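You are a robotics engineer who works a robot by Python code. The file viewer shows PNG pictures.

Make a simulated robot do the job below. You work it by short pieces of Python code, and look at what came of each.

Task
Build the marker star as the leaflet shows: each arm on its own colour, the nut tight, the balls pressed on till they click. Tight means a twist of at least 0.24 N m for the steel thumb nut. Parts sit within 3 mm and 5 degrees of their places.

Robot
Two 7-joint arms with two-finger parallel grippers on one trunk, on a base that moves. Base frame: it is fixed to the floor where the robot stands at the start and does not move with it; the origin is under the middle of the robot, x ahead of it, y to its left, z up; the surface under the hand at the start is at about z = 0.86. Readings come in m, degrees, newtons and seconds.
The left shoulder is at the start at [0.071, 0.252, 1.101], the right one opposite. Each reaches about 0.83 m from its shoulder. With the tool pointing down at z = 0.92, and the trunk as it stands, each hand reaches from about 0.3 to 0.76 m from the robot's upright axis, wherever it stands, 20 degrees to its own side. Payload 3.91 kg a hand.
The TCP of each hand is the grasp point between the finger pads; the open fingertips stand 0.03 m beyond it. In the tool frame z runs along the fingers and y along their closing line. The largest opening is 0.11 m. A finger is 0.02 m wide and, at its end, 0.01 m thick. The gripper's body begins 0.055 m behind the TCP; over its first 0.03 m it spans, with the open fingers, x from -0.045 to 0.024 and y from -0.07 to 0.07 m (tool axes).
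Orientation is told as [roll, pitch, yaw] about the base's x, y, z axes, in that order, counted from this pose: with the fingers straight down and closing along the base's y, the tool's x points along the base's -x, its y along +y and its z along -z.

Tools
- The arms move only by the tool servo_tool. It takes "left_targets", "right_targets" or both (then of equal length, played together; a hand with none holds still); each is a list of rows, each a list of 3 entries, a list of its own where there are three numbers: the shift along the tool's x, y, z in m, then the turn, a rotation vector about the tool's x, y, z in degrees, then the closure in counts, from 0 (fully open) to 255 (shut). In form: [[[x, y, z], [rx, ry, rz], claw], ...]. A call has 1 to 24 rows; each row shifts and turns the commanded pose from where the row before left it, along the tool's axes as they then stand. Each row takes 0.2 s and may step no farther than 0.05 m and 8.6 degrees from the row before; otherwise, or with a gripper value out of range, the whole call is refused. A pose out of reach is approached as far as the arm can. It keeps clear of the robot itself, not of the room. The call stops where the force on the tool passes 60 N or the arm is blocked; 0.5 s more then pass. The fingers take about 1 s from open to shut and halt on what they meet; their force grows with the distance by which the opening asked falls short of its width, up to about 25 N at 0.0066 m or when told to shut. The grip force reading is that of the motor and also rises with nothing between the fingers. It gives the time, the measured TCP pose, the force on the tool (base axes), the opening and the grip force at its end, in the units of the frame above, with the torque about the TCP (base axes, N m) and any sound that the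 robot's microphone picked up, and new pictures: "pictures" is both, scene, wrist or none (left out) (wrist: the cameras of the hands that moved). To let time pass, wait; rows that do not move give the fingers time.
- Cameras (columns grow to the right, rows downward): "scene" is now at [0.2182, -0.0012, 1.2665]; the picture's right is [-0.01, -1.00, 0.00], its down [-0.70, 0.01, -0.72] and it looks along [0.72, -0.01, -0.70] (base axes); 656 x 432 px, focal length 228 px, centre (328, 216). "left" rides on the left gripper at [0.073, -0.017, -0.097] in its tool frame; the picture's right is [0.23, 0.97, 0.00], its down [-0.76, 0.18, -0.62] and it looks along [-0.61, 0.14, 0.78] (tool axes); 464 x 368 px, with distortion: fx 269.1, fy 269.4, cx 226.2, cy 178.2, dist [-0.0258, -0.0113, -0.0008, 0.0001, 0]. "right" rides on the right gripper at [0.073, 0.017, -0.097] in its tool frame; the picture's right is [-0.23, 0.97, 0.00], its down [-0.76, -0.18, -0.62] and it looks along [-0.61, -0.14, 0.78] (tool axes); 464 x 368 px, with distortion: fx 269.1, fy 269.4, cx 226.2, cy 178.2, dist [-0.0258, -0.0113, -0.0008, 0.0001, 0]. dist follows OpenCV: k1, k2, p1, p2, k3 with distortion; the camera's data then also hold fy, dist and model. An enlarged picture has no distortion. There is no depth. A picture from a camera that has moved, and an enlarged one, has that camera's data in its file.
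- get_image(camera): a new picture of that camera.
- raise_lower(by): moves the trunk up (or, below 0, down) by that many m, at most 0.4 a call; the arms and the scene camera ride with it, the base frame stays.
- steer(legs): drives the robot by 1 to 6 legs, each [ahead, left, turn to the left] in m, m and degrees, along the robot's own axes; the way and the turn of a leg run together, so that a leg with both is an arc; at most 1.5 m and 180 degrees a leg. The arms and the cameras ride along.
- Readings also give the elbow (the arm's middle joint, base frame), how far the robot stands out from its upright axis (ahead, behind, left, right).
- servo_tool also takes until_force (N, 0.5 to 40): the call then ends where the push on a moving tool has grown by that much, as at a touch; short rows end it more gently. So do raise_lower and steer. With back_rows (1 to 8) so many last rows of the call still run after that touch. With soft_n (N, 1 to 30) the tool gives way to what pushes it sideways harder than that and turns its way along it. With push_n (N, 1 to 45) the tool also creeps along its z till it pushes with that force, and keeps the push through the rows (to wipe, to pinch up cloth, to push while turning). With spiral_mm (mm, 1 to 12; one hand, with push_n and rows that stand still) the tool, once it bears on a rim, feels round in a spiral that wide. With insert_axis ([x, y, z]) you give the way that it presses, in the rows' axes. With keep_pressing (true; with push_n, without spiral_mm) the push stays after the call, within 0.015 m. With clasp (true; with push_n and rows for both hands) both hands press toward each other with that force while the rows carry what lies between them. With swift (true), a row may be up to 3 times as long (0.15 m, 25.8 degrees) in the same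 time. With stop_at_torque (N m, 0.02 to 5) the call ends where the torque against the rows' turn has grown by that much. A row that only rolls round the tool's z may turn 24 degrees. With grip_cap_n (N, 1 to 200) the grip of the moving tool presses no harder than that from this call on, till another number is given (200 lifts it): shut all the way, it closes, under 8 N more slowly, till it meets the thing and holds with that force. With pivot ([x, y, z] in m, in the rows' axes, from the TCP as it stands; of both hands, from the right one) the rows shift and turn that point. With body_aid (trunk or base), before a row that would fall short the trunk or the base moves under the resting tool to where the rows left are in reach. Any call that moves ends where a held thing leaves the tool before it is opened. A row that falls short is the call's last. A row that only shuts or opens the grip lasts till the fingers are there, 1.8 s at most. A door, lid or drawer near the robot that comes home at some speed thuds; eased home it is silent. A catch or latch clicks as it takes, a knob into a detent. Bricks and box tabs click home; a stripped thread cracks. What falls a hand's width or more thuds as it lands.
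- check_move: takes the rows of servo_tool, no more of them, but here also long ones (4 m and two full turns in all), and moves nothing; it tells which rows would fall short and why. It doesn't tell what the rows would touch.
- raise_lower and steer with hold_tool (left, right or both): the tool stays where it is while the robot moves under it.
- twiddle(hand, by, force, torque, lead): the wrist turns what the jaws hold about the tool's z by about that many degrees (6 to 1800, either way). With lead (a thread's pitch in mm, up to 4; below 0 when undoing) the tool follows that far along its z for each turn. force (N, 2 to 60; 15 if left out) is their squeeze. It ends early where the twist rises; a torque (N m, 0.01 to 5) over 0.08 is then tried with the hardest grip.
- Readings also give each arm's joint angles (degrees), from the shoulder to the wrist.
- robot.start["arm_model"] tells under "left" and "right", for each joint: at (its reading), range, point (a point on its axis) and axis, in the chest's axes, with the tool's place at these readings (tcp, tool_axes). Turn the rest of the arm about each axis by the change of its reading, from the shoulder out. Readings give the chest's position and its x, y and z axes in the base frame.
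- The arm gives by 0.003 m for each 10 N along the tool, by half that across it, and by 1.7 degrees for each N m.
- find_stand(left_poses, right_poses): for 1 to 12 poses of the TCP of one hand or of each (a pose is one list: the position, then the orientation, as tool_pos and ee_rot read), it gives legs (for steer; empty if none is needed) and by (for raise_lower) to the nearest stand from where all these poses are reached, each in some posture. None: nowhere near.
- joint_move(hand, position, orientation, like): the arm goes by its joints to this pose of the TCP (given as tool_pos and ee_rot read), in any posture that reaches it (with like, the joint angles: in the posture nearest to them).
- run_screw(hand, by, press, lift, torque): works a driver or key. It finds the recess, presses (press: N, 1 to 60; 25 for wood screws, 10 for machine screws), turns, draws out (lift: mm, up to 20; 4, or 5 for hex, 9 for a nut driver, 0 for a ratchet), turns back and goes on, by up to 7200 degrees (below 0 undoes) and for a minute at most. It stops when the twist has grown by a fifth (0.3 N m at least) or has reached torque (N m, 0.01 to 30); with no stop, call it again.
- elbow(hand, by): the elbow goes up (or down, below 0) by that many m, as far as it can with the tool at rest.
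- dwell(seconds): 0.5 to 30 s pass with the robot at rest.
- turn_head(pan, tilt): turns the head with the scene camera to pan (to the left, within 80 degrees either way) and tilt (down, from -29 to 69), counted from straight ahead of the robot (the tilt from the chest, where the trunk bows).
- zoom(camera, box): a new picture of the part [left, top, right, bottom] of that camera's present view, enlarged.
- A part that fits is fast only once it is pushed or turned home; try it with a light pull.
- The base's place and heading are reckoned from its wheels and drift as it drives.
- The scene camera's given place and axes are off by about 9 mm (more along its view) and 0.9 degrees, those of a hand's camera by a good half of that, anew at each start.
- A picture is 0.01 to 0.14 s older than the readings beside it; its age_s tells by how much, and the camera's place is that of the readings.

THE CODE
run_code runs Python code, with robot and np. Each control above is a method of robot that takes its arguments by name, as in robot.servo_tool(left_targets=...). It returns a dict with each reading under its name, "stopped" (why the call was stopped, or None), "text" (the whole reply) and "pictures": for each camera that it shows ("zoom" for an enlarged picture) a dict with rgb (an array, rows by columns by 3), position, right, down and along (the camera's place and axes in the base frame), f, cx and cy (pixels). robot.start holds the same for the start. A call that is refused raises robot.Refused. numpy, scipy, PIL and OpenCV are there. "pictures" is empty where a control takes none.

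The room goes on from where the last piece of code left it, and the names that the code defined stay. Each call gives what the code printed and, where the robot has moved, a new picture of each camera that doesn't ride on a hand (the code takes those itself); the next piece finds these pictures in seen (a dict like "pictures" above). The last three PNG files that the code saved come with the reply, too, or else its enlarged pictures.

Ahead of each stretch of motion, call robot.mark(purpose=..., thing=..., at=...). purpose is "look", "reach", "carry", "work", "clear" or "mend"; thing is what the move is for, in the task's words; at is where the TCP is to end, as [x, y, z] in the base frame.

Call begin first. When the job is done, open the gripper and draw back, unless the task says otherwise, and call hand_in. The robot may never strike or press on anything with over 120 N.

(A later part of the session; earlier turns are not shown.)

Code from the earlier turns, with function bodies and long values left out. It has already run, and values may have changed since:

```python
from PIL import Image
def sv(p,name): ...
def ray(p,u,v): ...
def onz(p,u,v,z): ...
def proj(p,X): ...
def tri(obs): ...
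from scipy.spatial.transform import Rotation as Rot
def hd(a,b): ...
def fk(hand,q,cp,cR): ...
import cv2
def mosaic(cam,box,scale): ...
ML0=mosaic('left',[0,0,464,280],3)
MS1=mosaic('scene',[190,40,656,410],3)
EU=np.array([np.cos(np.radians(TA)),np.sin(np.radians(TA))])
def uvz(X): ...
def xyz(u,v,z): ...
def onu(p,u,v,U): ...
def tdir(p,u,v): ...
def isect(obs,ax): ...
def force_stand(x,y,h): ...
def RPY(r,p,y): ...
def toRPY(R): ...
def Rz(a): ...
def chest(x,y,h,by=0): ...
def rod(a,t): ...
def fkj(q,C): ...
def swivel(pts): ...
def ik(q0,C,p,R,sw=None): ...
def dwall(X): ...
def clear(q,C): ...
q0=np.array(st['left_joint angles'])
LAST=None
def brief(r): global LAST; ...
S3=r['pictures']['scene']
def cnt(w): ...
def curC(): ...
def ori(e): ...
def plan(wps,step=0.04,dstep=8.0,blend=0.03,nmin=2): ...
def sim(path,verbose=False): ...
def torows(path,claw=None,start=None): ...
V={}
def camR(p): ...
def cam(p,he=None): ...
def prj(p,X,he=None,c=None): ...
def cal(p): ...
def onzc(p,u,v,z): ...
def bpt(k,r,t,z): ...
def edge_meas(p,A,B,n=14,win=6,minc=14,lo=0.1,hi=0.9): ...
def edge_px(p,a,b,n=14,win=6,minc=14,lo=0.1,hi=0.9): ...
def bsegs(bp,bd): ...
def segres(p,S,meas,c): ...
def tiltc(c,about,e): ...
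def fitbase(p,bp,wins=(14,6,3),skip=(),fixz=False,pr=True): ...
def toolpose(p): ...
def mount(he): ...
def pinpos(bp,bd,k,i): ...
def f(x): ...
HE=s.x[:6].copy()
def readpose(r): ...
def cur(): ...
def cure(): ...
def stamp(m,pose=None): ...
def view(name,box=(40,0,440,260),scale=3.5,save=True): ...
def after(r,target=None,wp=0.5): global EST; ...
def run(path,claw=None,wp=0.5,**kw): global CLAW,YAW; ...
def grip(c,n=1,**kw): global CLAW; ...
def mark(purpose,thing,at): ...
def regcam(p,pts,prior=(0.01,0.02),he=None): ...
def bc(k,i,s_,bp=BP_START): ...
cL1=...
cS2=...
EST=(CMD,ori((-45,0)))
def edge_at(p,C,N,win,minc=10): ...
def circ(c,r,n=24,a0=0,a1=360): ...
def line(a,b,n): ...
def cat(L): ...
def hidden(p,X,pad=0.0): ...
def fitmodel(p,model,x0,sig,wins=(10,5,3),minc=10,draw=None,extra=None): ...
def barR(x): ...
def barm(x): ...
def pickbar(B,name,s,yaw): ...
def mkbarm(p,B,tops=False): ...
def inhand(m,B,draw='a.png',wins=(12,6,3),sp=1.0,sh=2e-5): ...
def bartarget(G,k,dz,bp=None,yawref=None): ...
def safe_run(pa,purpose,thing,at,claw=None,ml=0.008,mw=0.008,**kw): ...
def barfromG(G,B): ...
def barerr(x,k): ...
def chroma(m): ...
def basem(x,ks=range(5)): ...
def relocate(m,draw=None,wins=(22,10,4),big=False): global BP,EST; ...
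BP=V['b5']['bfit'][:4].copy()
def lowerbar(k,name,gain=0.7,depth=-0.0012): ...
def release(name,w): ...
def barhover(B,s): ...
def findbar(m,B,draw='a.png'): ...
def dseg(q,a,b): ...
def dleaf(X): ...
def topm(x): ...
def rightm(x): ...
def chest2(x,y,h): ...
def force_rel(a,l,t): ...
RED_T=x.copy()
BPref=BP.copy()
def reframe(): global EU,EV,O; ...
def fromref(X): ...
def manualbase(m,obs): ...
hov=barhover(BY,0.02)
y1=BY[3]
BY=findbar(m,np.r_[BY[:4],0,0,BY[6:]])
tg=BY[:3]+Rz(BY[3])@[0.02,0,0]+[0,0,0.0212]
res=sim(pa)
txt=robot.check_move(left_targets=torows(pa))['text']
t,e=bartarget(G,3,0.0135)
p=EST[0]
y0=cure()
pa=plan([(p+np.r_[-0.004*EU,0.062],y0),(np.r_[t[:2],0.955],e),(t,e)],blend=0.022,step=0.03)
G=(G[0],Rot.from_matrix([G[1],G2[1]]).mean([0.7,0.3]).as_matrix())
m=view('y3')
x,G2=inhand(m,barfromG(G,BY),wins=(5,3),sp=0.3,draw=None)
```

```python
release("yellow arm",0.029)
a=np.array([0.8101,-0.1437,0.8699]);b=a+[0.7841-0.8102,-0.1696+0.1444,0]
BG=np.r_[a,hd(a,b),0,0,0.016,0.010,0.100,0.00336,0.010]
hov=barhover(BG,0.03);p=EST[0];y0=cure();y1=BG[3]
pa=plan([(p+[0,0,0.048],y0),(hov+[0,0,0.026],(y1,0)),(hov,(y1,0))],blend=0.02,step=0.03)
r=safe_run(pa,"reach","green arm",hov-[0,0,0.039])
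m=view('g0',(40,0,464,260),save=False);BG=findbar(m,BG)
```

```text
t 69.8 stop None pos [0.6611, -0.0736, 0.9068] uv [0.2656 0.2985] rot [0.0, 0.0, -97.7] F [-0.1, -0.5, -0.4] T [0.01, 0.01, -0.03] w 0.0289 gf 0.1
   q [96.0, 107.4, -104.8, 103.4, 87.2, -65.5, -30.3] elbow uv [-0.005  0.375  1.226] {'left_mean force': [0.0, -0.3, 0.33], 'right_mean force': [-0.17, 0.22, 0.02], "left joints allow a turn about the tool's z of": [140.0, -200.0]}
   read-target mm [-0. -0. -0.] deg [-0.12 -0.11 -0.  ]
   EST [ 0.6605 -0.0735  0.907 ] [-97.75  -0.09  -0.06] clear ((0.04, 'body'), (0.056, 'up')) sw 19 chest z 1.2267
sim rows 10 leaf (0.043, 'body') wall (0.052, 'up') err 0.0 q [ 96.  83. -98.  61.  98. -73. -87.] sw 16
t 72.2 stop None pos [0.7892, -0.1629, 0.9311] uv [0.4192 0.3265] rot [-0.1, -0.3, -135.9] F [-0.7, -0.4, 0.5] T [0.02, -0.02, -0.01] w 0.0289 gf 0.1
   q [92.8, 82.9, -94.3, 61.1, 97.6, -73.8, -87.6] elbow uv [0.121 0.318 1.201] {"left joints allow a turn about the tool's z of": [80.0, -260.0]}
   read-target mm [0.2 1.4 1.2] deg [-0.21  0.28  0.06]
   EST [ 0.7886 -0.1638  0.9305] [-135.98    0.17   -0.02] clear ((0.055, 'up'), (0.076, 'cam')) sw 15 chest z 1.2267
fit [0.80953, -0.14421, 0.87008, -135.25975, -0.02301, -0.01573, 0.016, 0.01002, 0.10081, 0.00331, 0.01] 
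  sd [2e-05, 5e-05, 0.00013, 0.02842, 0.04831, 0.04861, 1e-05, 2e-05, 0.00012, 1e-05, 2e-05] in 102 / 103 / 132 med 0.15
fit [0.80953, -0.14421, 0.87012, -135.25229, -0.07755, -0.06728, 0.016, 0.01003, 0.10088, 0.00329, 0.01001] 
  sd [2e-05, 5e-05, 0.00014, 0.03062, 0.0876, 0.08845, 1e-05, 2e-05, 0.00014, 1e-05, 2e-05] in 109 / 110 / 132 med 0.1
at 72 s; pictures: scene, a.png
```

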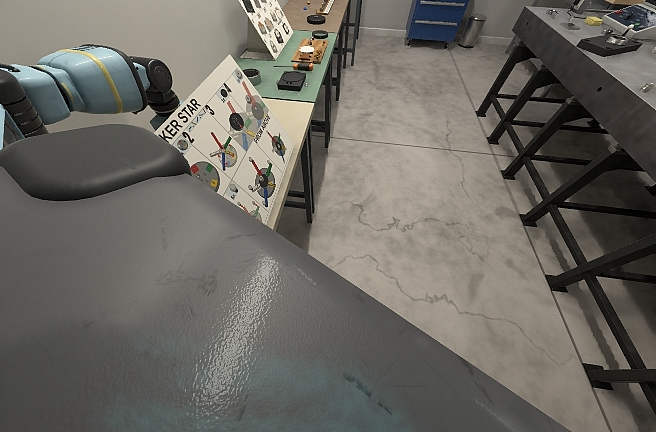

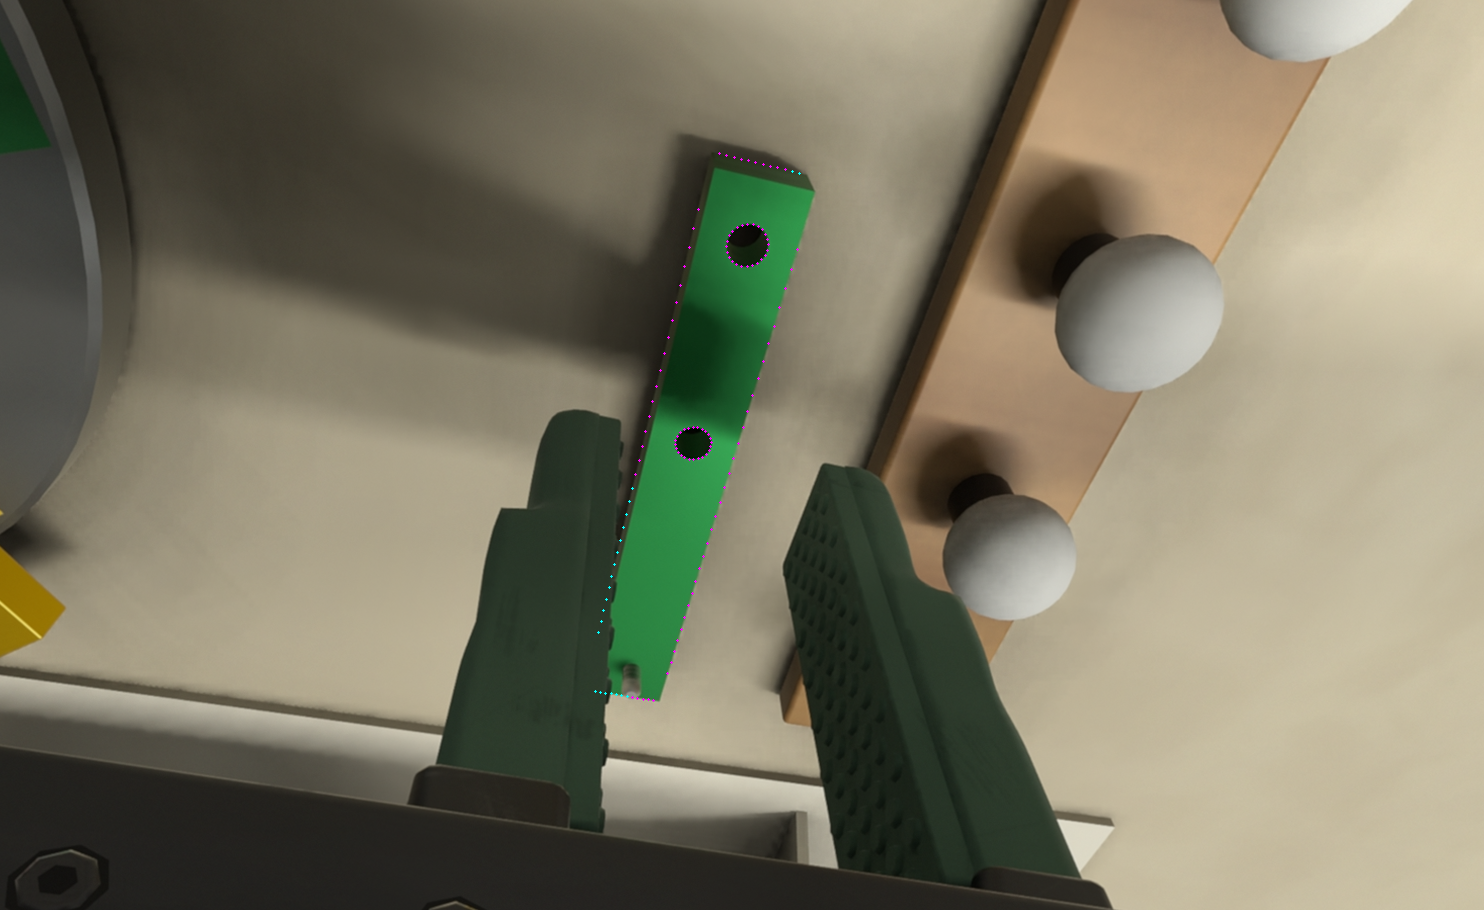

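```python
BG[4:]=[0,0,0.016,0.010,0.101,0.00332,0.010]
print('rack',barR(BG).T@(onzc(m,895,390,0.860)-BG[:3]))
r=pickbar(BG,"green arm",0.031,BG[3])
m=view('g1',(40,0,464,260));x,G=inhand(m,BG,sp=0.1,wins=(12,6,3),draw=None)
t,e=bartarget(G,4,0.0135);p=EST[0];y0=cure()
pa=plan([(p+np.r_[-0.003*EU,0.068],y0),(np.r_[t[:2],0.958],e),(t,e)],blend=0.022,step=0.03)
r=safe_run(pa,"carry","green arm",bartarget(G,4,0)[0])
m=view('g2',save=False);relocate(m,'b.png');barerr(barfromG(G,BG),4)
x,G2=inhand(m,barfromG(G,BG),wins=(3,2),sp=0.2,draw=None);barerr(x,4)
```

```text
rack [ 0.0223  0.036  -0.0101]
t 73.5 stop None pos [0.7886, -0.1662, 0.8922] uv [0.4211 0.3238] rot [0.1, -0.3, -135.5] F [-1.2, 0.7, -1.1] T [-0.01, 0.01, 0.0] w 0.0289 gf 0.0
   q [87.5, 79.9, -95.4, 57.8, 100.7, -68.3, -88.2] elbow uv [0.132 0.304 1.19 ] {"left joints allow a turn about the tool's z of": [80.0, -260.0]}
   read-target mm [0.6 0.1 0.7] deg [-0.29  0.23 -0.22]
   EST [ 0.7878 -0.166   0.8916] [-135.36    0.18    0.02] clear ((0.041, 'up'), (0.08, 'cam')) sw 20 chest z 1.2267
t 74.3 stop None pos [0.7885, -0.1664, 0.8923] uv [0.4212 0.3235] rot [-0.1, 0.1, -135.4] F [0.1, 0.4, -0.4] T [0.02, -0.01, 0.04] w 0.0157 gf 24.3
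   q [87.6, 79.9, -95.4, 58.1, 100.1, -68.4, -87.7] elbow uv [0.132 0.304 1.19 ] {'left_mean force': [-0.18, 0.14, 0.3], 'right_mean force': [-0.03, 0.14, 0.0], "left joints allow a turn about the tool's z of": [80.0, -260.0]}
   read-target mm [ 0.  -0.7  0.3] deg [ 0.31 -0.12 -0.02]
   EST [ 0.7878 -0.1663  0.8918] [-135.37    0.08   -0.02] clear ((0.041, 'up'), (0.081, 'cam')) sw 20 chest z 1.2267
fit [0.81078, -0.14349, 0.87036, -135.41735, 0.0172, -0.11648, 0.016, 0.01, 0.101, 0.00332, 0.01] 
  sd [2e-05, 5e-05, 0.00011, 0.03873, 0.08125, 0.14155, 1e-05, 2e-05, 2e-05, 1e-05, 2e-05] in 74 / 74 / 132 med 0.1
fit [0.81078, -0.1435, 0.87034, -135.42525, 0.03094, -0.13495, 0.016, 0.01, 0.101, 0.00332, 0.01] 
  sd [2e-05, 4e-05, 0.00011, 0.03685, 0.07484, 0.13061, 1e-05, 2e-05, 2e-05, 1e-05, 2e-05] in 94 / 94 / 174 med 0.1
in hand [ 0.0323 -0.0001  0.0214] [-0.11  0.05 -0.06]
sim rows 19 leaf (0.045, 'up') wall (0.058, 'up') err 0.0 q [ 91. 105. -99.  90.  94. -66.  29.] sw 21
t 78.5 stop None pos [0.7192, -0.0522, 0.9202] uv [0.2913 0.3548] rot [0.1, -0.1, -25.8] F [0.4, -0.3, -0.9] T [0.01, -0.01, -0.03] w 0.0157 gf 24.7
   q [95.9, 105.4, -102.7, 90.0, 92.7, -67.4, 29.2] elbow uv [0.008 0.372 1.226] {"left joints allow a turn about the tool's z of": [200.0, -140.0]}
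   read-target mm [-1.   0.2 -0.7] deg [-0.06 -0.08 -0.25]
   EST [ 0.7202 -0.0523  0.9205] [-25.71   0.1    0.1 ] clear ((0.102, 'body'), (0.059, 'up')) sw 19 chest z 1.2277
fit [0.66601, -0.02597, 0.87677, 46.4821, 0.05622, -0.03929] 
  sd [2e-05, 4e-05, 6e-05, 0.01873, 0.04434, 0.04742] in 60 / 67 / 224 med 0.26
fit [0.66604, -0.02601, 0.87671, 46.52353, 0.10836, 0.08375] 
  sd [2e-05, 4e-05, 9e-05, 0.0243, 0.08879, 0.14431] in 65 / 65 / 280 med 0.14
base change [-0.18  0.23  0.6   0.16]
hole errors mm (radial, across, height) [[-0.16, -0.29, 12.46], [-0.16, -0.47, 12.56]]
fit [0.69116, -0.0383, 0.89892, -25.79715, 0.2616, -0.15757, 0.016, 0.00999, 0.101, 0.00332, 0.01] 
  sd [5e-05, 2e-05, 0.00012, 0.04397, 0.12102, 0.14542, 1e-05, 2e-05, 2e-05, 1e-05, 2e-05] in 72 / 73 / 132 med 0.12
fit [0.69116, -0.03829, 0.89886, -25.82007, 0.36431, -0.1876, 0.016, 0.01, 0.101, 0.00332, 0.01] 
  sd [5e-05, 2e-05, 0.00011, 0.03865, 0.09484, 0.13307, 1e-05, 2e-05, 2e-05, 1e-05, 2e-05] in 91 / 92 / 174 med 0.13
in hand [ 0.0323 -0.      0.0215] [-0.23 -0.15 -0.11]
hole errors mm (radial, across, height) [[-0.07, -0.26, 12.28], [-0.07, -0.48, 12.51]]
at 78 s; pictures: scene, v_g1.png, b.png
```

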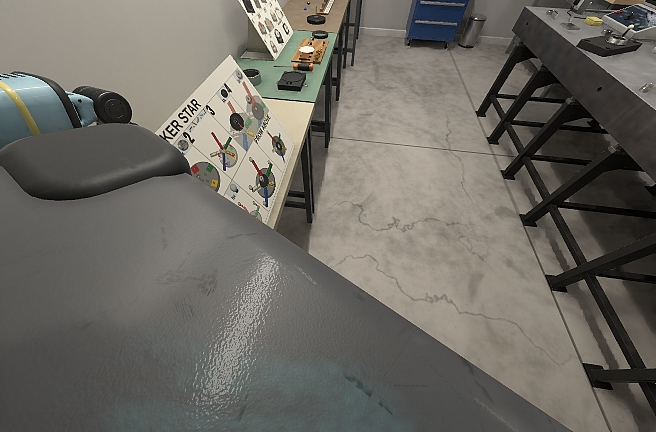

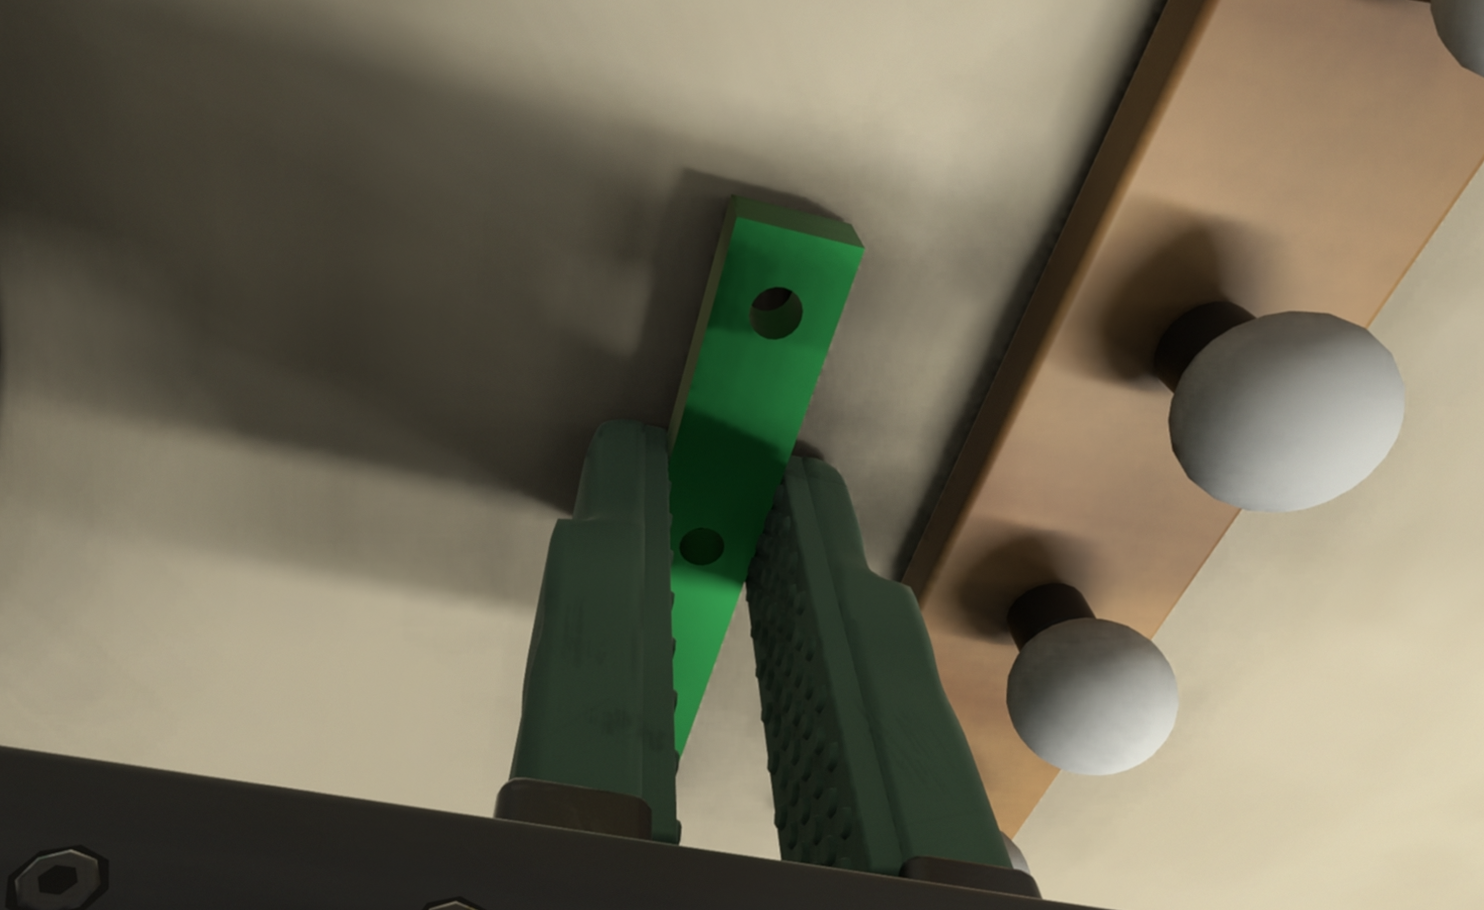

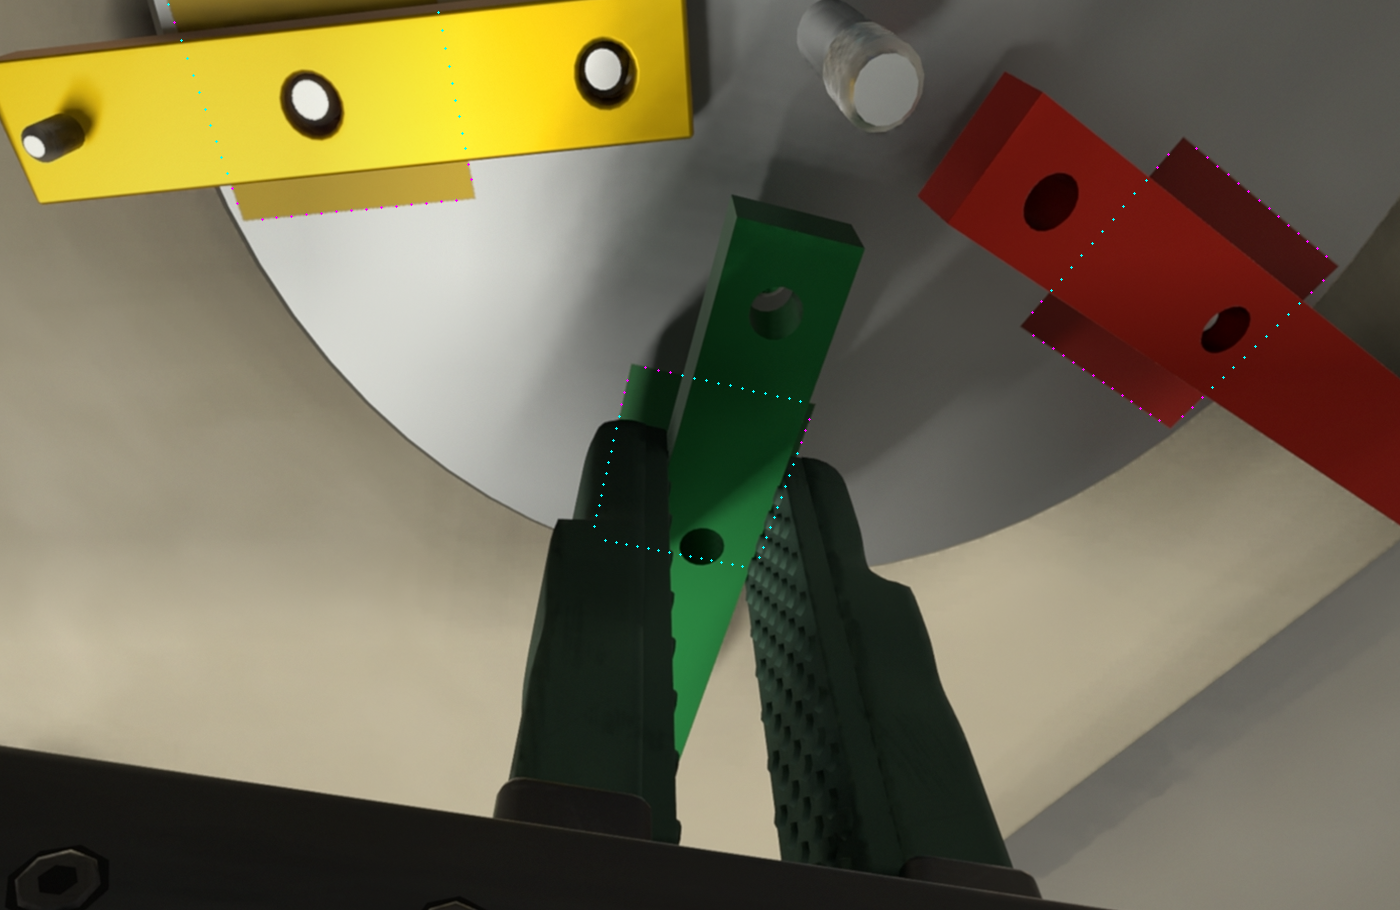

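```python
r=lowerbar(4,"green arm",gain=0.7,depth=-0.001)
m=view('g3');relocate(m,wins=(10,4));x,G2=inhand(m,barfromG(G,BG),wins=(5,3),sp=0.3,draw=None);barerr(x,4)
def redcheck(m,draw=None):
    b0=V['r5']['BP'];x=RED_T.copy();x[:3]=BP[:3]+Rz(BP[3]-b0[3])@(x[:3]-b0[:3]);x[3]+=BP[3]-b0[3];x,_=inhand(m,x,wins=(10,5,3),sp=2,draw=draw);barerr(x,0)
redcheck(m)
```

```text
t 80.1 stop None pos [0.7212, -0.0523, 0.9092] uv [0.2928 0.3561] rot [0.0, -0.1, -25.4] F [0.8, 0.4, 2.3] T [0.01, 0.15, 0.03] w 0.0157 gf 25.2
   q [95.1, 104.4, -104.4, 88.9, 93.4, -65.1, 29.3] elbow uv [0.014 0.372 1.226] {"left joints allow a turn about the tool's z of": [200.0, -140.0]}
   read-target mm [-0.   0.4  1.2] deg [-0.08  0.09  0.12]
   EST [ 0.7205 -0.0519  0.9074] [-25.46   0.08   0.05] clear ((0.099, 'body'), (0.06, 'up')) sw 21 chest z 1.2278
fit [0.6659, -0.02615, 0.876, 46.26442, 0.03859, -0.04192] 
  sd [2e-05, 4e-05, 5e-05, 0.01908, 0.04368, 0.04729] in 57 / 58 / 224 med 0.23
fit [0.66591, -0.02625, 0.87592, 46.32606, 0.13596, 0.02882] 
  sd [2e-05, 6e-05, 7e-05, 0.02741, 0.10299, 0.12614] in 60 / 62 / 280 med 0.14
base change [-0.18 -0.23 -0.75 -0.2 ]
fit [0.69135, -0.03814, 0.88583, -25.51582, 0.20336, -0.15176, 0.016, 0.01, 0.101, 0.0033, 0.01] 
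  sd [5e-05, 2e-05, 0.00014, 0.04409, 0.12886, 0.14799, 1e-05, 2e-05, 2e-05, 1e-05, 2e-05] in 67 / 69 / 132 med 0.09
fit [0.69137, -0.03812, 0.88574, -25.54268, 0.31803, -0.15531, 0.016, 0.01001, 0.101, 0.00331, 0.01] 
  sd [5e-05, 1e-05, 0.00012, 0.03878, 0.09617, 0.13207, 1e-05, 2e-05, 2e-05, 1e-05, 2e-05] in 92 / 93 / 174 med 0.09
in hand [ 0.0323 -0.      0.0216] [-0.09 -0.15 -0.08]
hole errors mm (radial, across, height) [[0.1, 0.37, -0.09], [0.1, 0.45, 0.11]]
fit [0.68631, -0.00423, 0.89473, 46.64224, -9.62795, -1.26053, 0.016, 0.01001, 0.127, 0.00333, 0.00998] 
  sd [5e-05, 5e-05, 0.00015, 0.02172, 0.09261, 0.1736, 1e-05, 2e-05, 2e-05, 1e-05, 2e-05] in 93 / 95 / 132 med 0.13
fit [0.68633, -0.00421, 0.89465, 46.64584, -9.56817, -1.44033, 0.016, 0.01002, 0.127, 0.00333, 0.00998] 
  sd [5e-05, 5e-05, 0.00014, 0.02159, 0.08149, 0.16431, 1e-05, 2e-05, 2e-05, 1e-05, 2e-05] in 105 / 106 / 144 med 0.15
in hand [0.0514 0.0284 0.0126] [-1.26  9.56 72.13]
hole errors mm (radial, across, height) [[0.43, 0.26, 8.96], [-0.07, 0.45, 2.98]]
at 80 s; pictures: scene, v_g3.png
```

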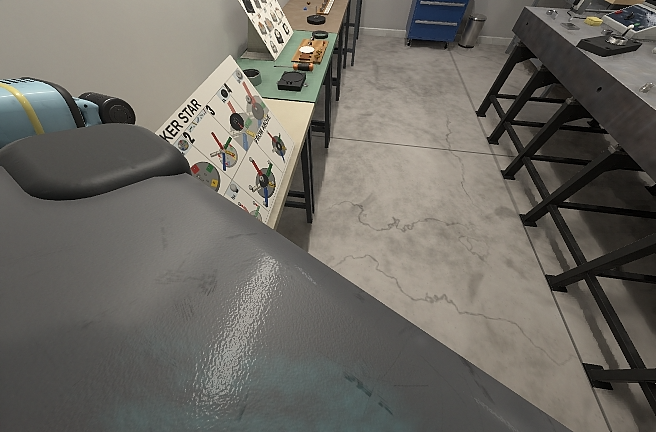

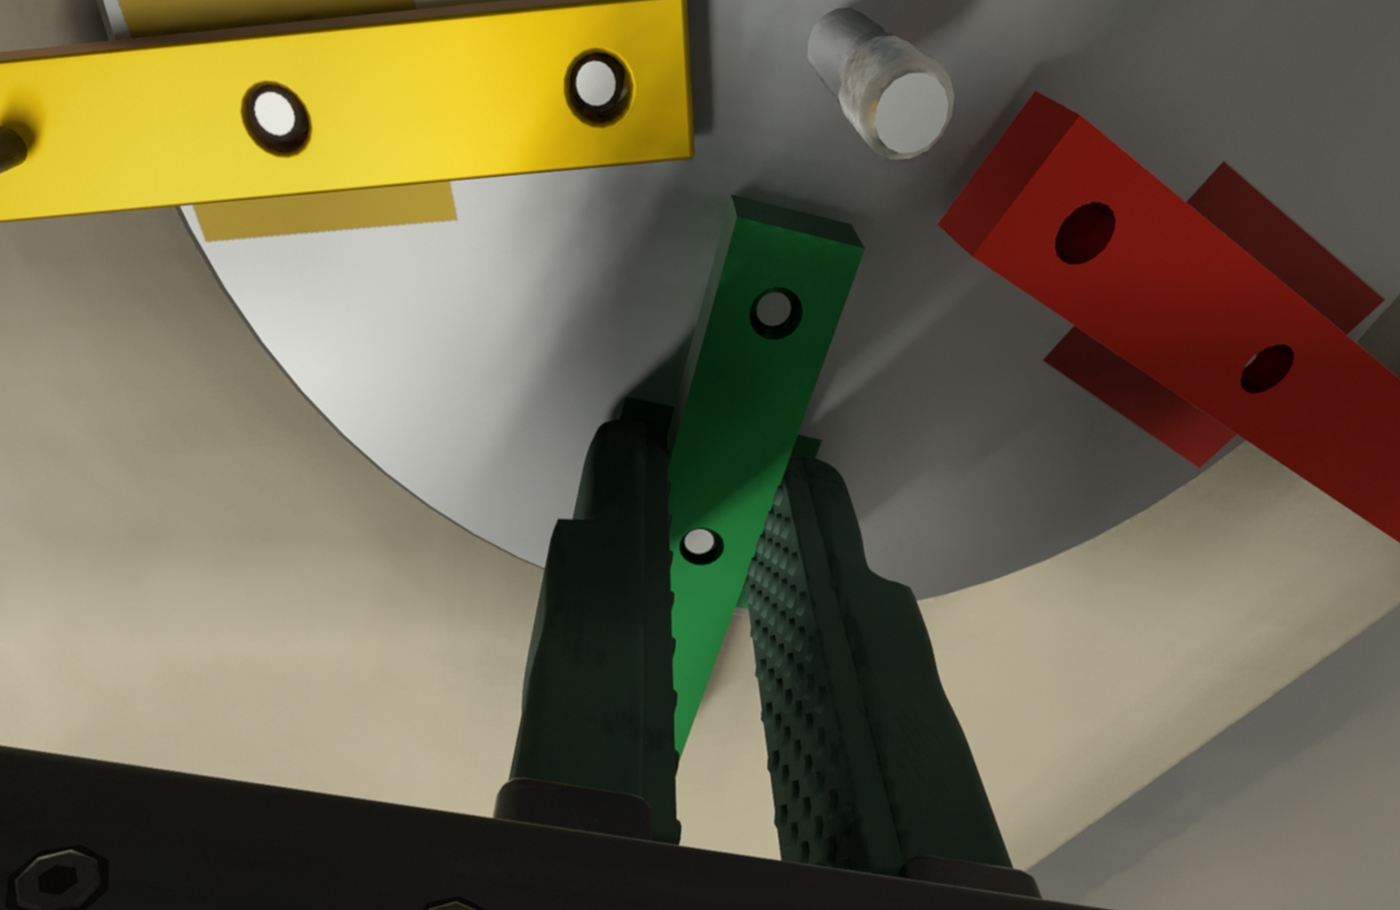

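```python
release("green arm",0.04)
rh1=np.array([0.4815,0.0529,0.8703]);rh2=rh1+Rz(45.9)@[0.036,0,0];bh1=np.array([0.4984,0.0092,0.8703]);bh2=bh1+Rz(44.75)@[0.036,0,0]
cL0=regcam(ML0,[(rh1,(268,151)),(rh2,(345.5,238.5)),(bh1,(145,171)),(bh2,(227,256.5)),(bc(2,1,1),(97,447)),(bc(3,1,-1),(7,517)),(bc(0,1,1),(335,667)),(bc(1,1,-1),(353,575)),(rh1+Rz(45.9)@[0.127,-0.008,0],(491,425))],prior=(0.003,0.005),he=HE)
cS1=regcam(MS1,[(rh1,(647,567)),(rh2,(627,523)),(bh1,(720,583)),(bh2,(698,537.5)),(np.array([0.3797,-0.134,0.8705]),(912,897)),(np.array([0.8305,-0.1065,0.87]),(1004,374.5)),(np.array([0.8098,-0.144,0.87]),(1050,407)),(bc(0,1,1),(759,337)),(bc(2,1,1),(837,481)),(bc(3,1,1),(940,445)),(bc(1,0,1),(767,410))])
for n,l,s_ in [('key',(1199,497),(262,255)),('pl',(1213,416),(241,297)),('panel',(1145,272),(240,407)),('nut',(542,532),(589,367)),('bend',(1290,490),(248,218))]:
    X_,res=tri([(cL0,*l),(cS1,*s_)]); print(n,uvz(X_),res)
print('shadow',isect([(cL0,735,462),(cS1,470,398)],[1,2]),isect([(cL0,735,462),(cS2,30,264)],[1,2]),isect([(cL0,735,462),(cS1,470,398),(cS2,30,264),(cL1,1188,623)],[1,2]))
print('nut',tri([(cL0,542,532),(cS1,589,367),(cS2,219,230.5),(cL1,944,695),(cal(V['r2']),1362,788)]))
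for nm,p,b in [('a',ML0,(660,400,820,520)),('b',MS1,(400,340,560,460))]:
    im=np.array(Image.fromarray(p['rgb']).crop(b).resize((640,480),Image.BICUBIC));globals()['im'+nm]=im
Image.fromarray(np.hstack([ima,imb])).save('a.png')
```

```text
t 80.9 stop None pos [0.7205, -0.0514, 0.9076] uv [0.2916 0.3563] rot [0.0, 0.0, -25.4] F [0.6, 0.1, -1.0] T [0.03, 0.0, 0.0] w 0.0406 gf 0.0
   q [95.1, 104.3, -104.5, 88.9, 93.4, -65.0, 29.3] elbow uv [0.013 0.372 1.225] {'left_mean force': [0.06, -0.15, 0.85], 'right_mean force': [-0.19, 0.1, -0.17], "left joints allow a turn about the tool's z of": [200.0, -140.0]}
   read-target mm [ 0.5  0.6 -0.1] deg [0.19 0.1  0.05]
   EST [ 0.7207 -0.0517  0.9074] [-25.44   0.1   -0.01] clear ((0.098, 'body'), (0.06, 'up')) sw 21 chest z 1.2277
[-0.0002 -0.0017 -0.0004  0.0011  0.0058  0.01  ] 0.8455986739968876
[ 0.0037 -0.0012 -0.0044 -0.012  -0.0129  0.0109] 0.7003576034011338
key [-0.1758  0.4937  0.9646] [0.8 0.8]
pl [-0.1959  0.4919  0.9333] [1.1 1.1]
panel [-0.2186  0.4936  0.8245] [0.7 0.7]
nut [0.0657 0.4414 0.879 ] [0.1 0.1]
bend [-0.1771  0.4452  1.0204] [0.2 0.2]
shadow [0.5044 0.7958] [0.5042 0.7961] [0.5005 0.8002]
nut (array([0.6255, 0.1698, 0.8752]), array([1. , 0.6, 0.5, 0. , 0.4]))
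at 81 s; pictures: scene, a.png
```

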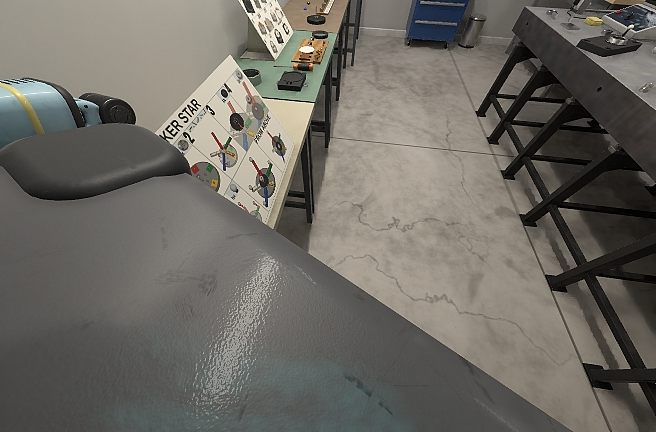

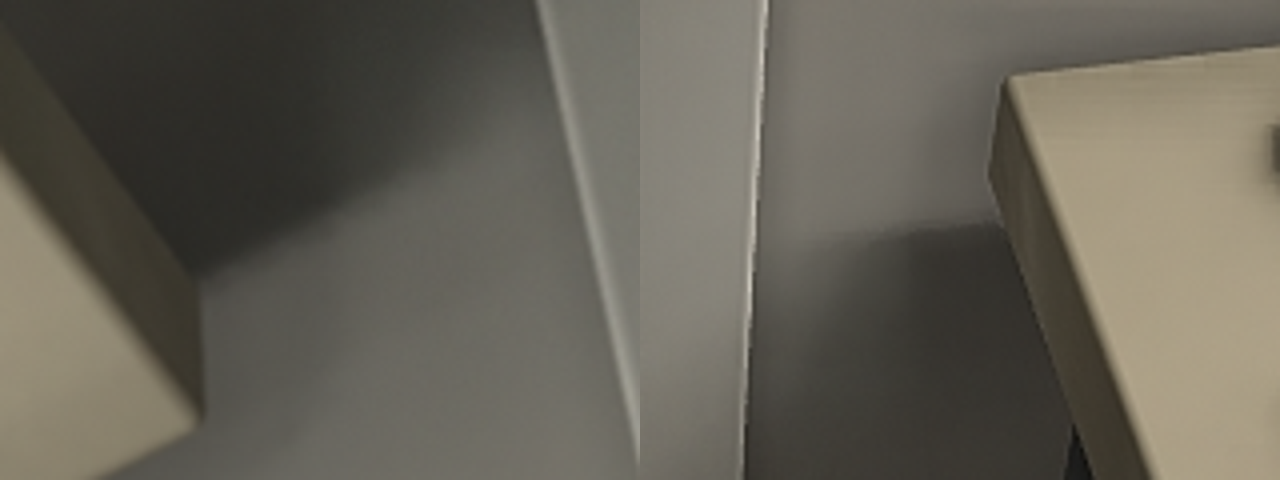

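```python
def dwall(X):
    u,v,z=uvz(X);d=min(0.503+0.02*u-v,np.hypot(0.486-v,max(u+0.06,0)))
    return min(d,np.linalg.norm([max(-0.31-u,0,u+0.18),v-0.445,z-1.022])-0.012)
PP=dict(disc=([0.4041,-0.0506,0.896],-45,0),mid=(xyz(0.07,0.27,0.97),-45,0),base=(np.r_[BP[:2],0.92],-30,0),nut=([0.6255,0.1698,0.893],45,0),nuth=([0.6255,0.1698,0.96],45,0))
for S_ in [(-0.012,-0.075,-50),(-0.012,-0.075,-45),(-0.005,-0.047,-52)]:
    C=chest2(*S_);print(S_,uvz(fkj(q0,C)[2][1]))
    for n,(p,y,pi) in PP.items():
      for sw in (0,20):
        q,e=ik(np.array([95,70,-90,100,90,-80,0.]),C,np.array(p),RPY(0,pi,y),sw);print('  ',n,sw,np.round(q),round(e,1),clear(q,C))
```

```text
(-0.012, -0.075, -50) [-0.1514  0.0634  1.2222]
   disc 0 [ 11.  78. -23. 142.  60. -83.  61.] 0.0 ((0.024, 'fore'), (0.03, 'fore'))
   disc 20 [ 127.   81. -147.  142.   62.  -66.   70.] 0.0 ((0.024, 'fore'), (0.032, 'fore'))
   mid 0 [ 121.  111. -114.  133.   79.  -86.   29.] 0.0 ((0.058, 'body'), (0.023, 'up'))
   mid 20 [ 69. 110. -75. 133.  85. -68.  31.] 0.0 ((0.058, 'body'), (0.023, 'up'))
   base 0 [ 43.  79. -37.  93.  80. -81.  29.] 0.0 ((0.083, 'body'), (0.032, 'up'))
   base 20 [ 129.   80. -136.   93.   93.  -66.   30.] 0.0 ((0.083, 'body'), (0.034, 'up'))
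   nut 0 [ 134.  116. -128.   99.   76.  -79.   83.] 0.0 ((0.208, 'cam'), (0.009, 'fore'))
   nut 20 [ 100.  109. -111.   99.   88.  -64.   86.] 0.0 ((0.208, 'cam'), (0.005, 'fore'))
   nuth 0 [ 121.  115. -110.  103.   82.  -85.   85.] 0.0 ((0.182, 'cam'), (0.007, 'fore'))
   nuth 20 [ 83. 112. -89. 103.  94. -68.  85.] 0.0 ((0.182, 'cam'), (0.006, 'fore'))
(-0.012, -0.075, -45) [-0.1728  0.0673  1.2222]
   disc 0 [ 49.  76. -60. 138.  62. -82.  61.] 0.0 ((0.024, 'fore'), (0.029, 'fore'))
   disc 20 [ 118.   73. -136.  138.   65.  -65.   70.] 0.0 ((0.024, 'fore'), (0.034, 'up'))
   mid 0 [ 131.  103. -124.  131.   80.  -86.   30.] 0.0 ((0.058, 'body'), (0.016, 'up'))
   mid 20 [ 47. 104. -51. 131.  86. -68.  33.] 0.0 ((0.058, 'body'), (0.017, 'up'))
   base 0 [ 71.  73. -65.  88.  81. -81.  29.] 0.0 ((0.083, 'body'), (0.035, 'up'))
   base 20 [ 117.   72. -124.   88.   94.  -67.   30.] 0.0 ((0.083, 'body'), (0.037, 'up'))
   nut 0 [ 145.  109. -140.   97.   76.  -79.   85.] 0.0 ((0.208, 'cam'), (0.006, 'fore'))
   nut 20 [  96.  100. -107.   97.   88.  -64.   87.] 0.0 ((0.208, 'cam'), (0.002, 'fore'))
   nuth 0 [ 127.  107. -117.  101.   83.  -85.   86.] 0.0 ((0.182, 'cam'), (0.004, 'fore'))
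   nuth 20 [ 72. 105. -77. 101.  95. -69.  87.] 0.0 ((0.182, 'cam'), (0.002, 'fore'))
(-0.005, -0.047, -52) [-0.1578  0.0859  1.2222]
   disc 0 [ 29.  78. -41. 142.  60. -83.  67.] 0.0 ((0.024, 'fore'), (0.014, 'up'))
   disc 20 [ 121.   77. -141.  142.   62.  -66.   76.] 0.0 ((0.024, 'fore'), (0.027, 'up'))
   mid 0 [ 122.  110. -116.  135.   79.  -86.   34.] 0.0 ((0.058, 'body'), (-0.002, 'up'))
   mid 20 [ 67. 109. -72. 135.  84. -68.  37.] 0.0 ((0.058, 'body'), (-0.002, 'up'))
   base 0 [ 43.  79. -37.  94.  80. -81.  33.] 0.0 ((0.083, 'body'), (0.013, 'up'))
   base 20 [ 130.   80. -138.   94.   92.  -66.   34.] 0.0 ((0.083, 'body'), (0.017, 'up'))
   nut 0 [ 132.  118. -128.  103.   75.  -79.   88.] 0.0 ((0.208, 'cam'), (-0.001, 'fore'))
   nut 20 [  99.  110. -110.  103.   86.  -64.   91.] 0.0 ((0.208, 'cam'), (-0.006, 'fore'))
   nuth 0 [ 120.  117. -110.  107.   82.  -85.   89.] 0.0 ((0.182, 'cam'), (-0.003, 'fore'))
   nuth 20 [ 84. 114. -90. 107.  93. -68.  90.] 0.0 ((0.182, 'cam'), (-0.004, 'fore'))
at 81 s; pictures: none, as the robot has not moved
```

```python
def spheres(q,C):
    t,TR,pts,J=fkj(q,C);S=[];a=(pts[2]-pts[1]);a/=np.linalg.norm(a);b=pts[4]-pts[5];b/=np.linalg.norm(b)
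    for k in np.linspace(0,0.29,9): S.append((pts[1]+a*k,0.062,'up'))
    S.append((pts[3],0.075,'elb'))
    for k,r_ in [(0,.047),(0.04,.045),(0.08,.048),(0.11,.055),(0.14,.056),(0.17,.056),(0.2,.052),(0.23,.048),(0.26,.048)]: S.append((pts[5]+b*k,r_,'fore'))
    for zz in (-0.16,-0.13,-0.11): S.append((t+TR@[0,0,zz],0.047,'wr'))
    for x in (-0.045,0.024):
        for y in (-0.07,0,0.07):
            for zz in (-0.055,-0.085,-0.11): S.append((t+TR@[x,y,zz],0.0,'body'))
    S.append((t+TR@[0.078,-0.018,-0.105],0.028,'cam'));return S
def clear(q,C):
    S=spheres(q,C);a=min((dleaf(X)-r,n) for X,r,n in S);b=min((dwall(X)-r,n) for X,r,n in S)
    return (round(float(a[0]),3),a[1]),(round(float(b[0]),3),b[1])
# overlay on an earlier scene picture to check the shapes
im=cv2.resize(S3['rgb'],None,fx=2,fy=2);C3=(np.array([-0.0009,-0.0924,1.2264]),np.array([[0.7977,-0.5335,-0.2812],[0.5561,0.8311,0.0003],[0.2336,-0.1566,0.9597]]).T)
for X_,r_,n in spheres(np.array([109.3,39.1,-65.5,102.1,98.4,-115.1,65.4]),C3):
    d=X_-S3['position'];L=np.linalg.norm(d);d/=L;e1=np.cross(d,[0,0,1]);e1/=np.linalg.norm(e1);e2=np.cross(d,e1);rr=max(r_,0.002)*L/np.sqrt(L*L-r_*r_)
    P_=np.array([proj(S3,X_+rr*(np.cos(a)*e1+np.sin(a)*e2)) for a in np.linspace(0,6.283,30)])*2;cv2.polylines(im,[P_.astype(np.int32)],True,(255,0,255),1)
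Image.fromarray(im).save('a.png')
PP=dict(disc=([0.4041,-0.0506,0.896],-45,0),nut=([0.6255,0.1698,0.893],45,0),nuth=([0.6255,0.1698,0.96],45,0),nutm=(xyz(0.15,0.39,0.97),45,0))
for S_ in [(-0.012,-0.075,-45),(-0.005,-0.047,-71),(-0.008,-0.075,-68)]:
    C=chest2(*S_);print(S_,uvz(fkj(q0,C)[2][1]))
    for n,(p,y,pi) in PP.items():
      for sw in (5,20):
        q,e=ik(np.array([95,70,-90,100,90,-80,0.]),C,np.array(p),RPY(0,pi,y),sw);print('  ',n,sw,np.round(q),round(e,1),clear(q,C))
```

```text
(-0.012, -0.075, -45) [-0.1728  0.0673  1.2222]
   disc 5 [ 67.  77. -79. 138.  63. -78.  63.] 0.0 ((0.024, 'wr'), (0.025, 'elb'))
   disc 20 [ 118.   73. -136.  138.   65.  -65.   70.] 0.0 ((0.024, 'wr'), (0.032, 'elb'))
   nut 5 [ 137.  106. -136.   97.   79.  -75.   86.] 0.0 ((0.204, 'cam'), (-0.004, 'fore'))
   nut 20 [  96.  100. -107.   97.   88.  -64.   87.] 0.0 ((0.204, 'cam'), (-0.008, 'fore'))
   nuth 5 [ 115.  106. -109.  101.   86.  -81.   87.] 0.0 ((0.176, 'cam'), (-0.006, 'fore'))
   nuth 20 [ 72. 105. -77. 101.  95. -69.  87.] 0.0 ((0.176, 'cam'), (-0.006, 'fore'))
   nutm 5 [ 146.   93. -139.   99.   87.  -81.   98.] 0.0 ((0.114, 'cam'), (0.01, 'elb'))
   nutm 20 [ 11.  99. -15.  99.  96. -70.  98.] 0.0 ((0.114, 'cam'), (0.014, 'elb'))
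(-0.005, -0.047, -71) [-0.0827  0.0517  1.2222]
   disc 5 [ 124.  123. -141.  144.   57.  -78.   55.] 33.3 ((-0.006, 'fore'), (0.033, 'elb'))
   disc 20 [ 101.  112. -127.  144.   58.  -65.   64.] 33.3 ((-0.006, 'fore'), (0.03, 'elb'))
   nut 5 [ 116.  145. -113.  104.   78.  -76.   78.] 0.0 ((0.204, 'cam'), (0.013, 'wr'))
   nut 20 [ 103.  140. -115.  104.   86.  -63.   80.] 0.0 ((0.204, 'cam'), (0.008, 'fore'))
   nuth 5 [ 109.  146. -102.  108.   85.  -81.   79.] 0.0 ((0.176, 'cam'), (0.012, 'fore'))
   nuth 20 [  95.  143. -104.  108.   93.  -68.   79.] 0.0 ((0.176, 'cam'), (0.011, 'fore'))
   nutm 5 [ 108.  133. -101.  110.   85.  -81.   94.] 0.0 ((0.114, 'cam'), (0.033, 'fore'))
   nutm 20 [ 91. 132. -98. 110.  93. -69.  94.] 0.0 ((0.114, 'cam'), (0.033, 'fore'))
(-0.008, -0.075, -68) [-0.076   0.0369  1.2222]
   disc 5 [ 123.  125. -140.  144.   57.  -78.   49.] 32.0 ((-0.003, 'fore'), (0.05, 'elb'))
   disc 20 [ 102.  115. -128.  144.   58.  -65.   58.] 32.0 ((-0.003, 'fore'), (0.04, 'elb'))
   nut 5 [ 116.  142. -113.  101.   78.  -75.   75.] 0.0 ((0.204, 'cam'), (0.013, 'wr'))
   nut 20 [ 103.  138. -115.  101.   87.  -64.   76.] 0.0 ((0.204, 'cam'), (0.013, 'wr'))
   nuth 5 [ 109.  143. -102.  105.   85.  -81.   76.] 0.0 ((0.176, 'cam'), (0.013, 'wr'))
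   nuth 20 [  95.  141. -103.  105.   94.  -68.   76.] 0.0 ((0.176, 'cam'), (0.013, 'wr'))
   nutm 5 [ 108.  131. -101.  108.   86.  -81.   91.] 0.0 ((0.114, 'cam'), (0.044, 'fore'))
   nutm 20 [ 90. 130. -97. 108.  94. -69.  91.] 0.0 ((0.114, 'cam'), (0.046, 'fore'))
at 81 s; pictures: a.png
```

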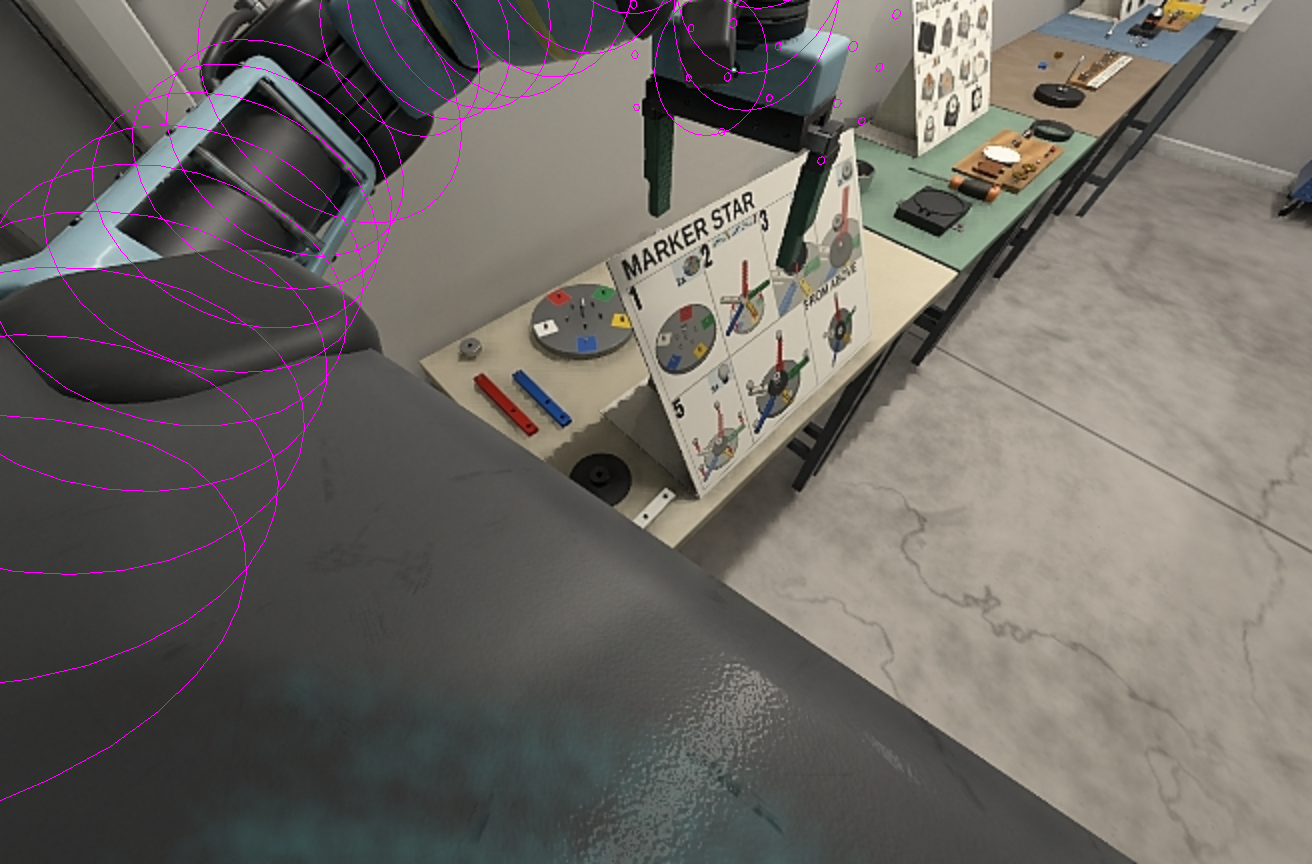

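```python
def steer_to(x,y,h):
    X,Y,H=LAST['robot x, y, heading'];d=Rz(-(H+h)/2)@[x-X,y-Y,0]
    r=robot.steer(legs=[[float(d[0]),float(d[1]),float(h-H)]],hold_tool="left");brief(r);after(r);print(r['robot x, y, heading'],'shoulder',uvz(fkj(np.array(r['left_joint angles']),curC())[2][1]));return r
p=EST[0];y0=cure()
tg=xyz(0.19,0.325,0.985)
pa=plan([(p+[0,0,0.062],y0),(tg,(-35,0))],blend=0.02,step=0.03)
r=safe_run(pa,"clear","green arm",tg)
mark("reach","clamp disc",[0.4041,-0.0506,0.896])
r=steer_to(-0.015,-0.08,-47)
m=view('s2',(20,0,464,260),save=False);relocate(m,'b.png',wins=(25,12,5),big=True);reframe();print(BP-BPref);redcheck(m)
```

```text
sim rows 7 leaf (0.079, 'body') wall (0.026, 'elb') err 0.0 q [ 96. 125. -94. 116.  90. -76.  27.] sw 12
t 82.8 stop None pos [0.6264, -0.0011, 0.9851] uv [0.1897 0.3249] rot [-0.1, -0.2, -34.9] F [-0.1, 0.7, -0.2] T [0.01, 0.01, 0.01] w 0.0406 gf 0.2
   q [97.7, 125.1, -95.3, 116.5, 88.9, -76.9, 27.5] elbow uv [-0.106  0.386  1.243] {"left joints allow a turn about the tool's z of": [200.0, -140.0]}
   read-target mm [-0.8 -0.6 -0.2] deg [-0.19 -0.13  0.09]
   EST [ 0.6263 -0.0016  0.9849] [-34.96   0.11  -0.04] clear ((0.078, 'body'), (0.026, 'elb')) sw 11 chest z 1.2279
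t 86.8 stop None pos [0.6284, -0.0041, 0.984] uv [0.1932 0.3242] rot [0.1, 0.2, -35.1] F [0.4, -0.2, 1.0] T [-0.02, -0.01, 0.01] w 0.0406 gf 0.1
   q [95.8, 87.2, -87.3, 103.0, 87.7, -82.9, 28.3] elbow uv [-0.105  0.39   1.216] {}
   EST [ 0.6273 -0.0041  0.9843] [-35.12  -0.21   0.11] clear ((0.077, 'body'), (0.021, 'elb')) sw 5 chest z 1.227
[-0.0166, -0.0804, -47.5] shoulder [-0.1636  0.0608  1.2214]
fit [0.66639, -0.03173, 0.87544, 45.99984, -0.02205, -0.08172] 
  sd [6e-05, 4e-05, 0.00014, 0.02555, 0.04658, 0.04477] in 80 / 87 / 224 med 0.54
fit [0.66614, -0.03153, 0.87616, 45.92195, -0.01448, 0.05319] 
  sd [4e-05, 3e-05, 8e-05, 0.01702, 0.05809, 0.05424] in 126 / 127 / 280 med 0.21
base change [ 0.32 -5.18  0.36 -0.4 ]
[-0.0008 -0.0047 -0.0004 -0.3665]
fit [0.68825, -0.01013, 0.89319, 46.70596, -9.18919, -1.18902, 0.016, 0.01001, 0.127, 0.00332, 0.00999] 
  sd [0.00033, 9e-05, 0.00049, 0.09715, 0.12561, 0.18225, 1e-05, 2e-05, 2e-05, 2e-05, 2e-05] in 64 / 64 / 132 med 0.06
fit [0.68843, -0.01021, 0.89284, 46.76047, -9.07196, -1.22521, 0.016, 0.01002, 0.127, 0.00332, 0.00999] 
  sd [0.00033, 9e-05, 0.00048, 0.09062, 0.12348, 0.1684, 1e-05, 2e-05, 2e-05, 2e-05, 2e-05] in 88 / 88 / 174 med 0.16
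in hand [-0.0538  0.0299  0.0914] [-1.42  9.2  81.85]
hole errors mm (radial, across, height) [[1.16, -1.37, 6.78], [0.71, -0.85, 1.1]]
at 87 s; pictures: scene, b.png
```

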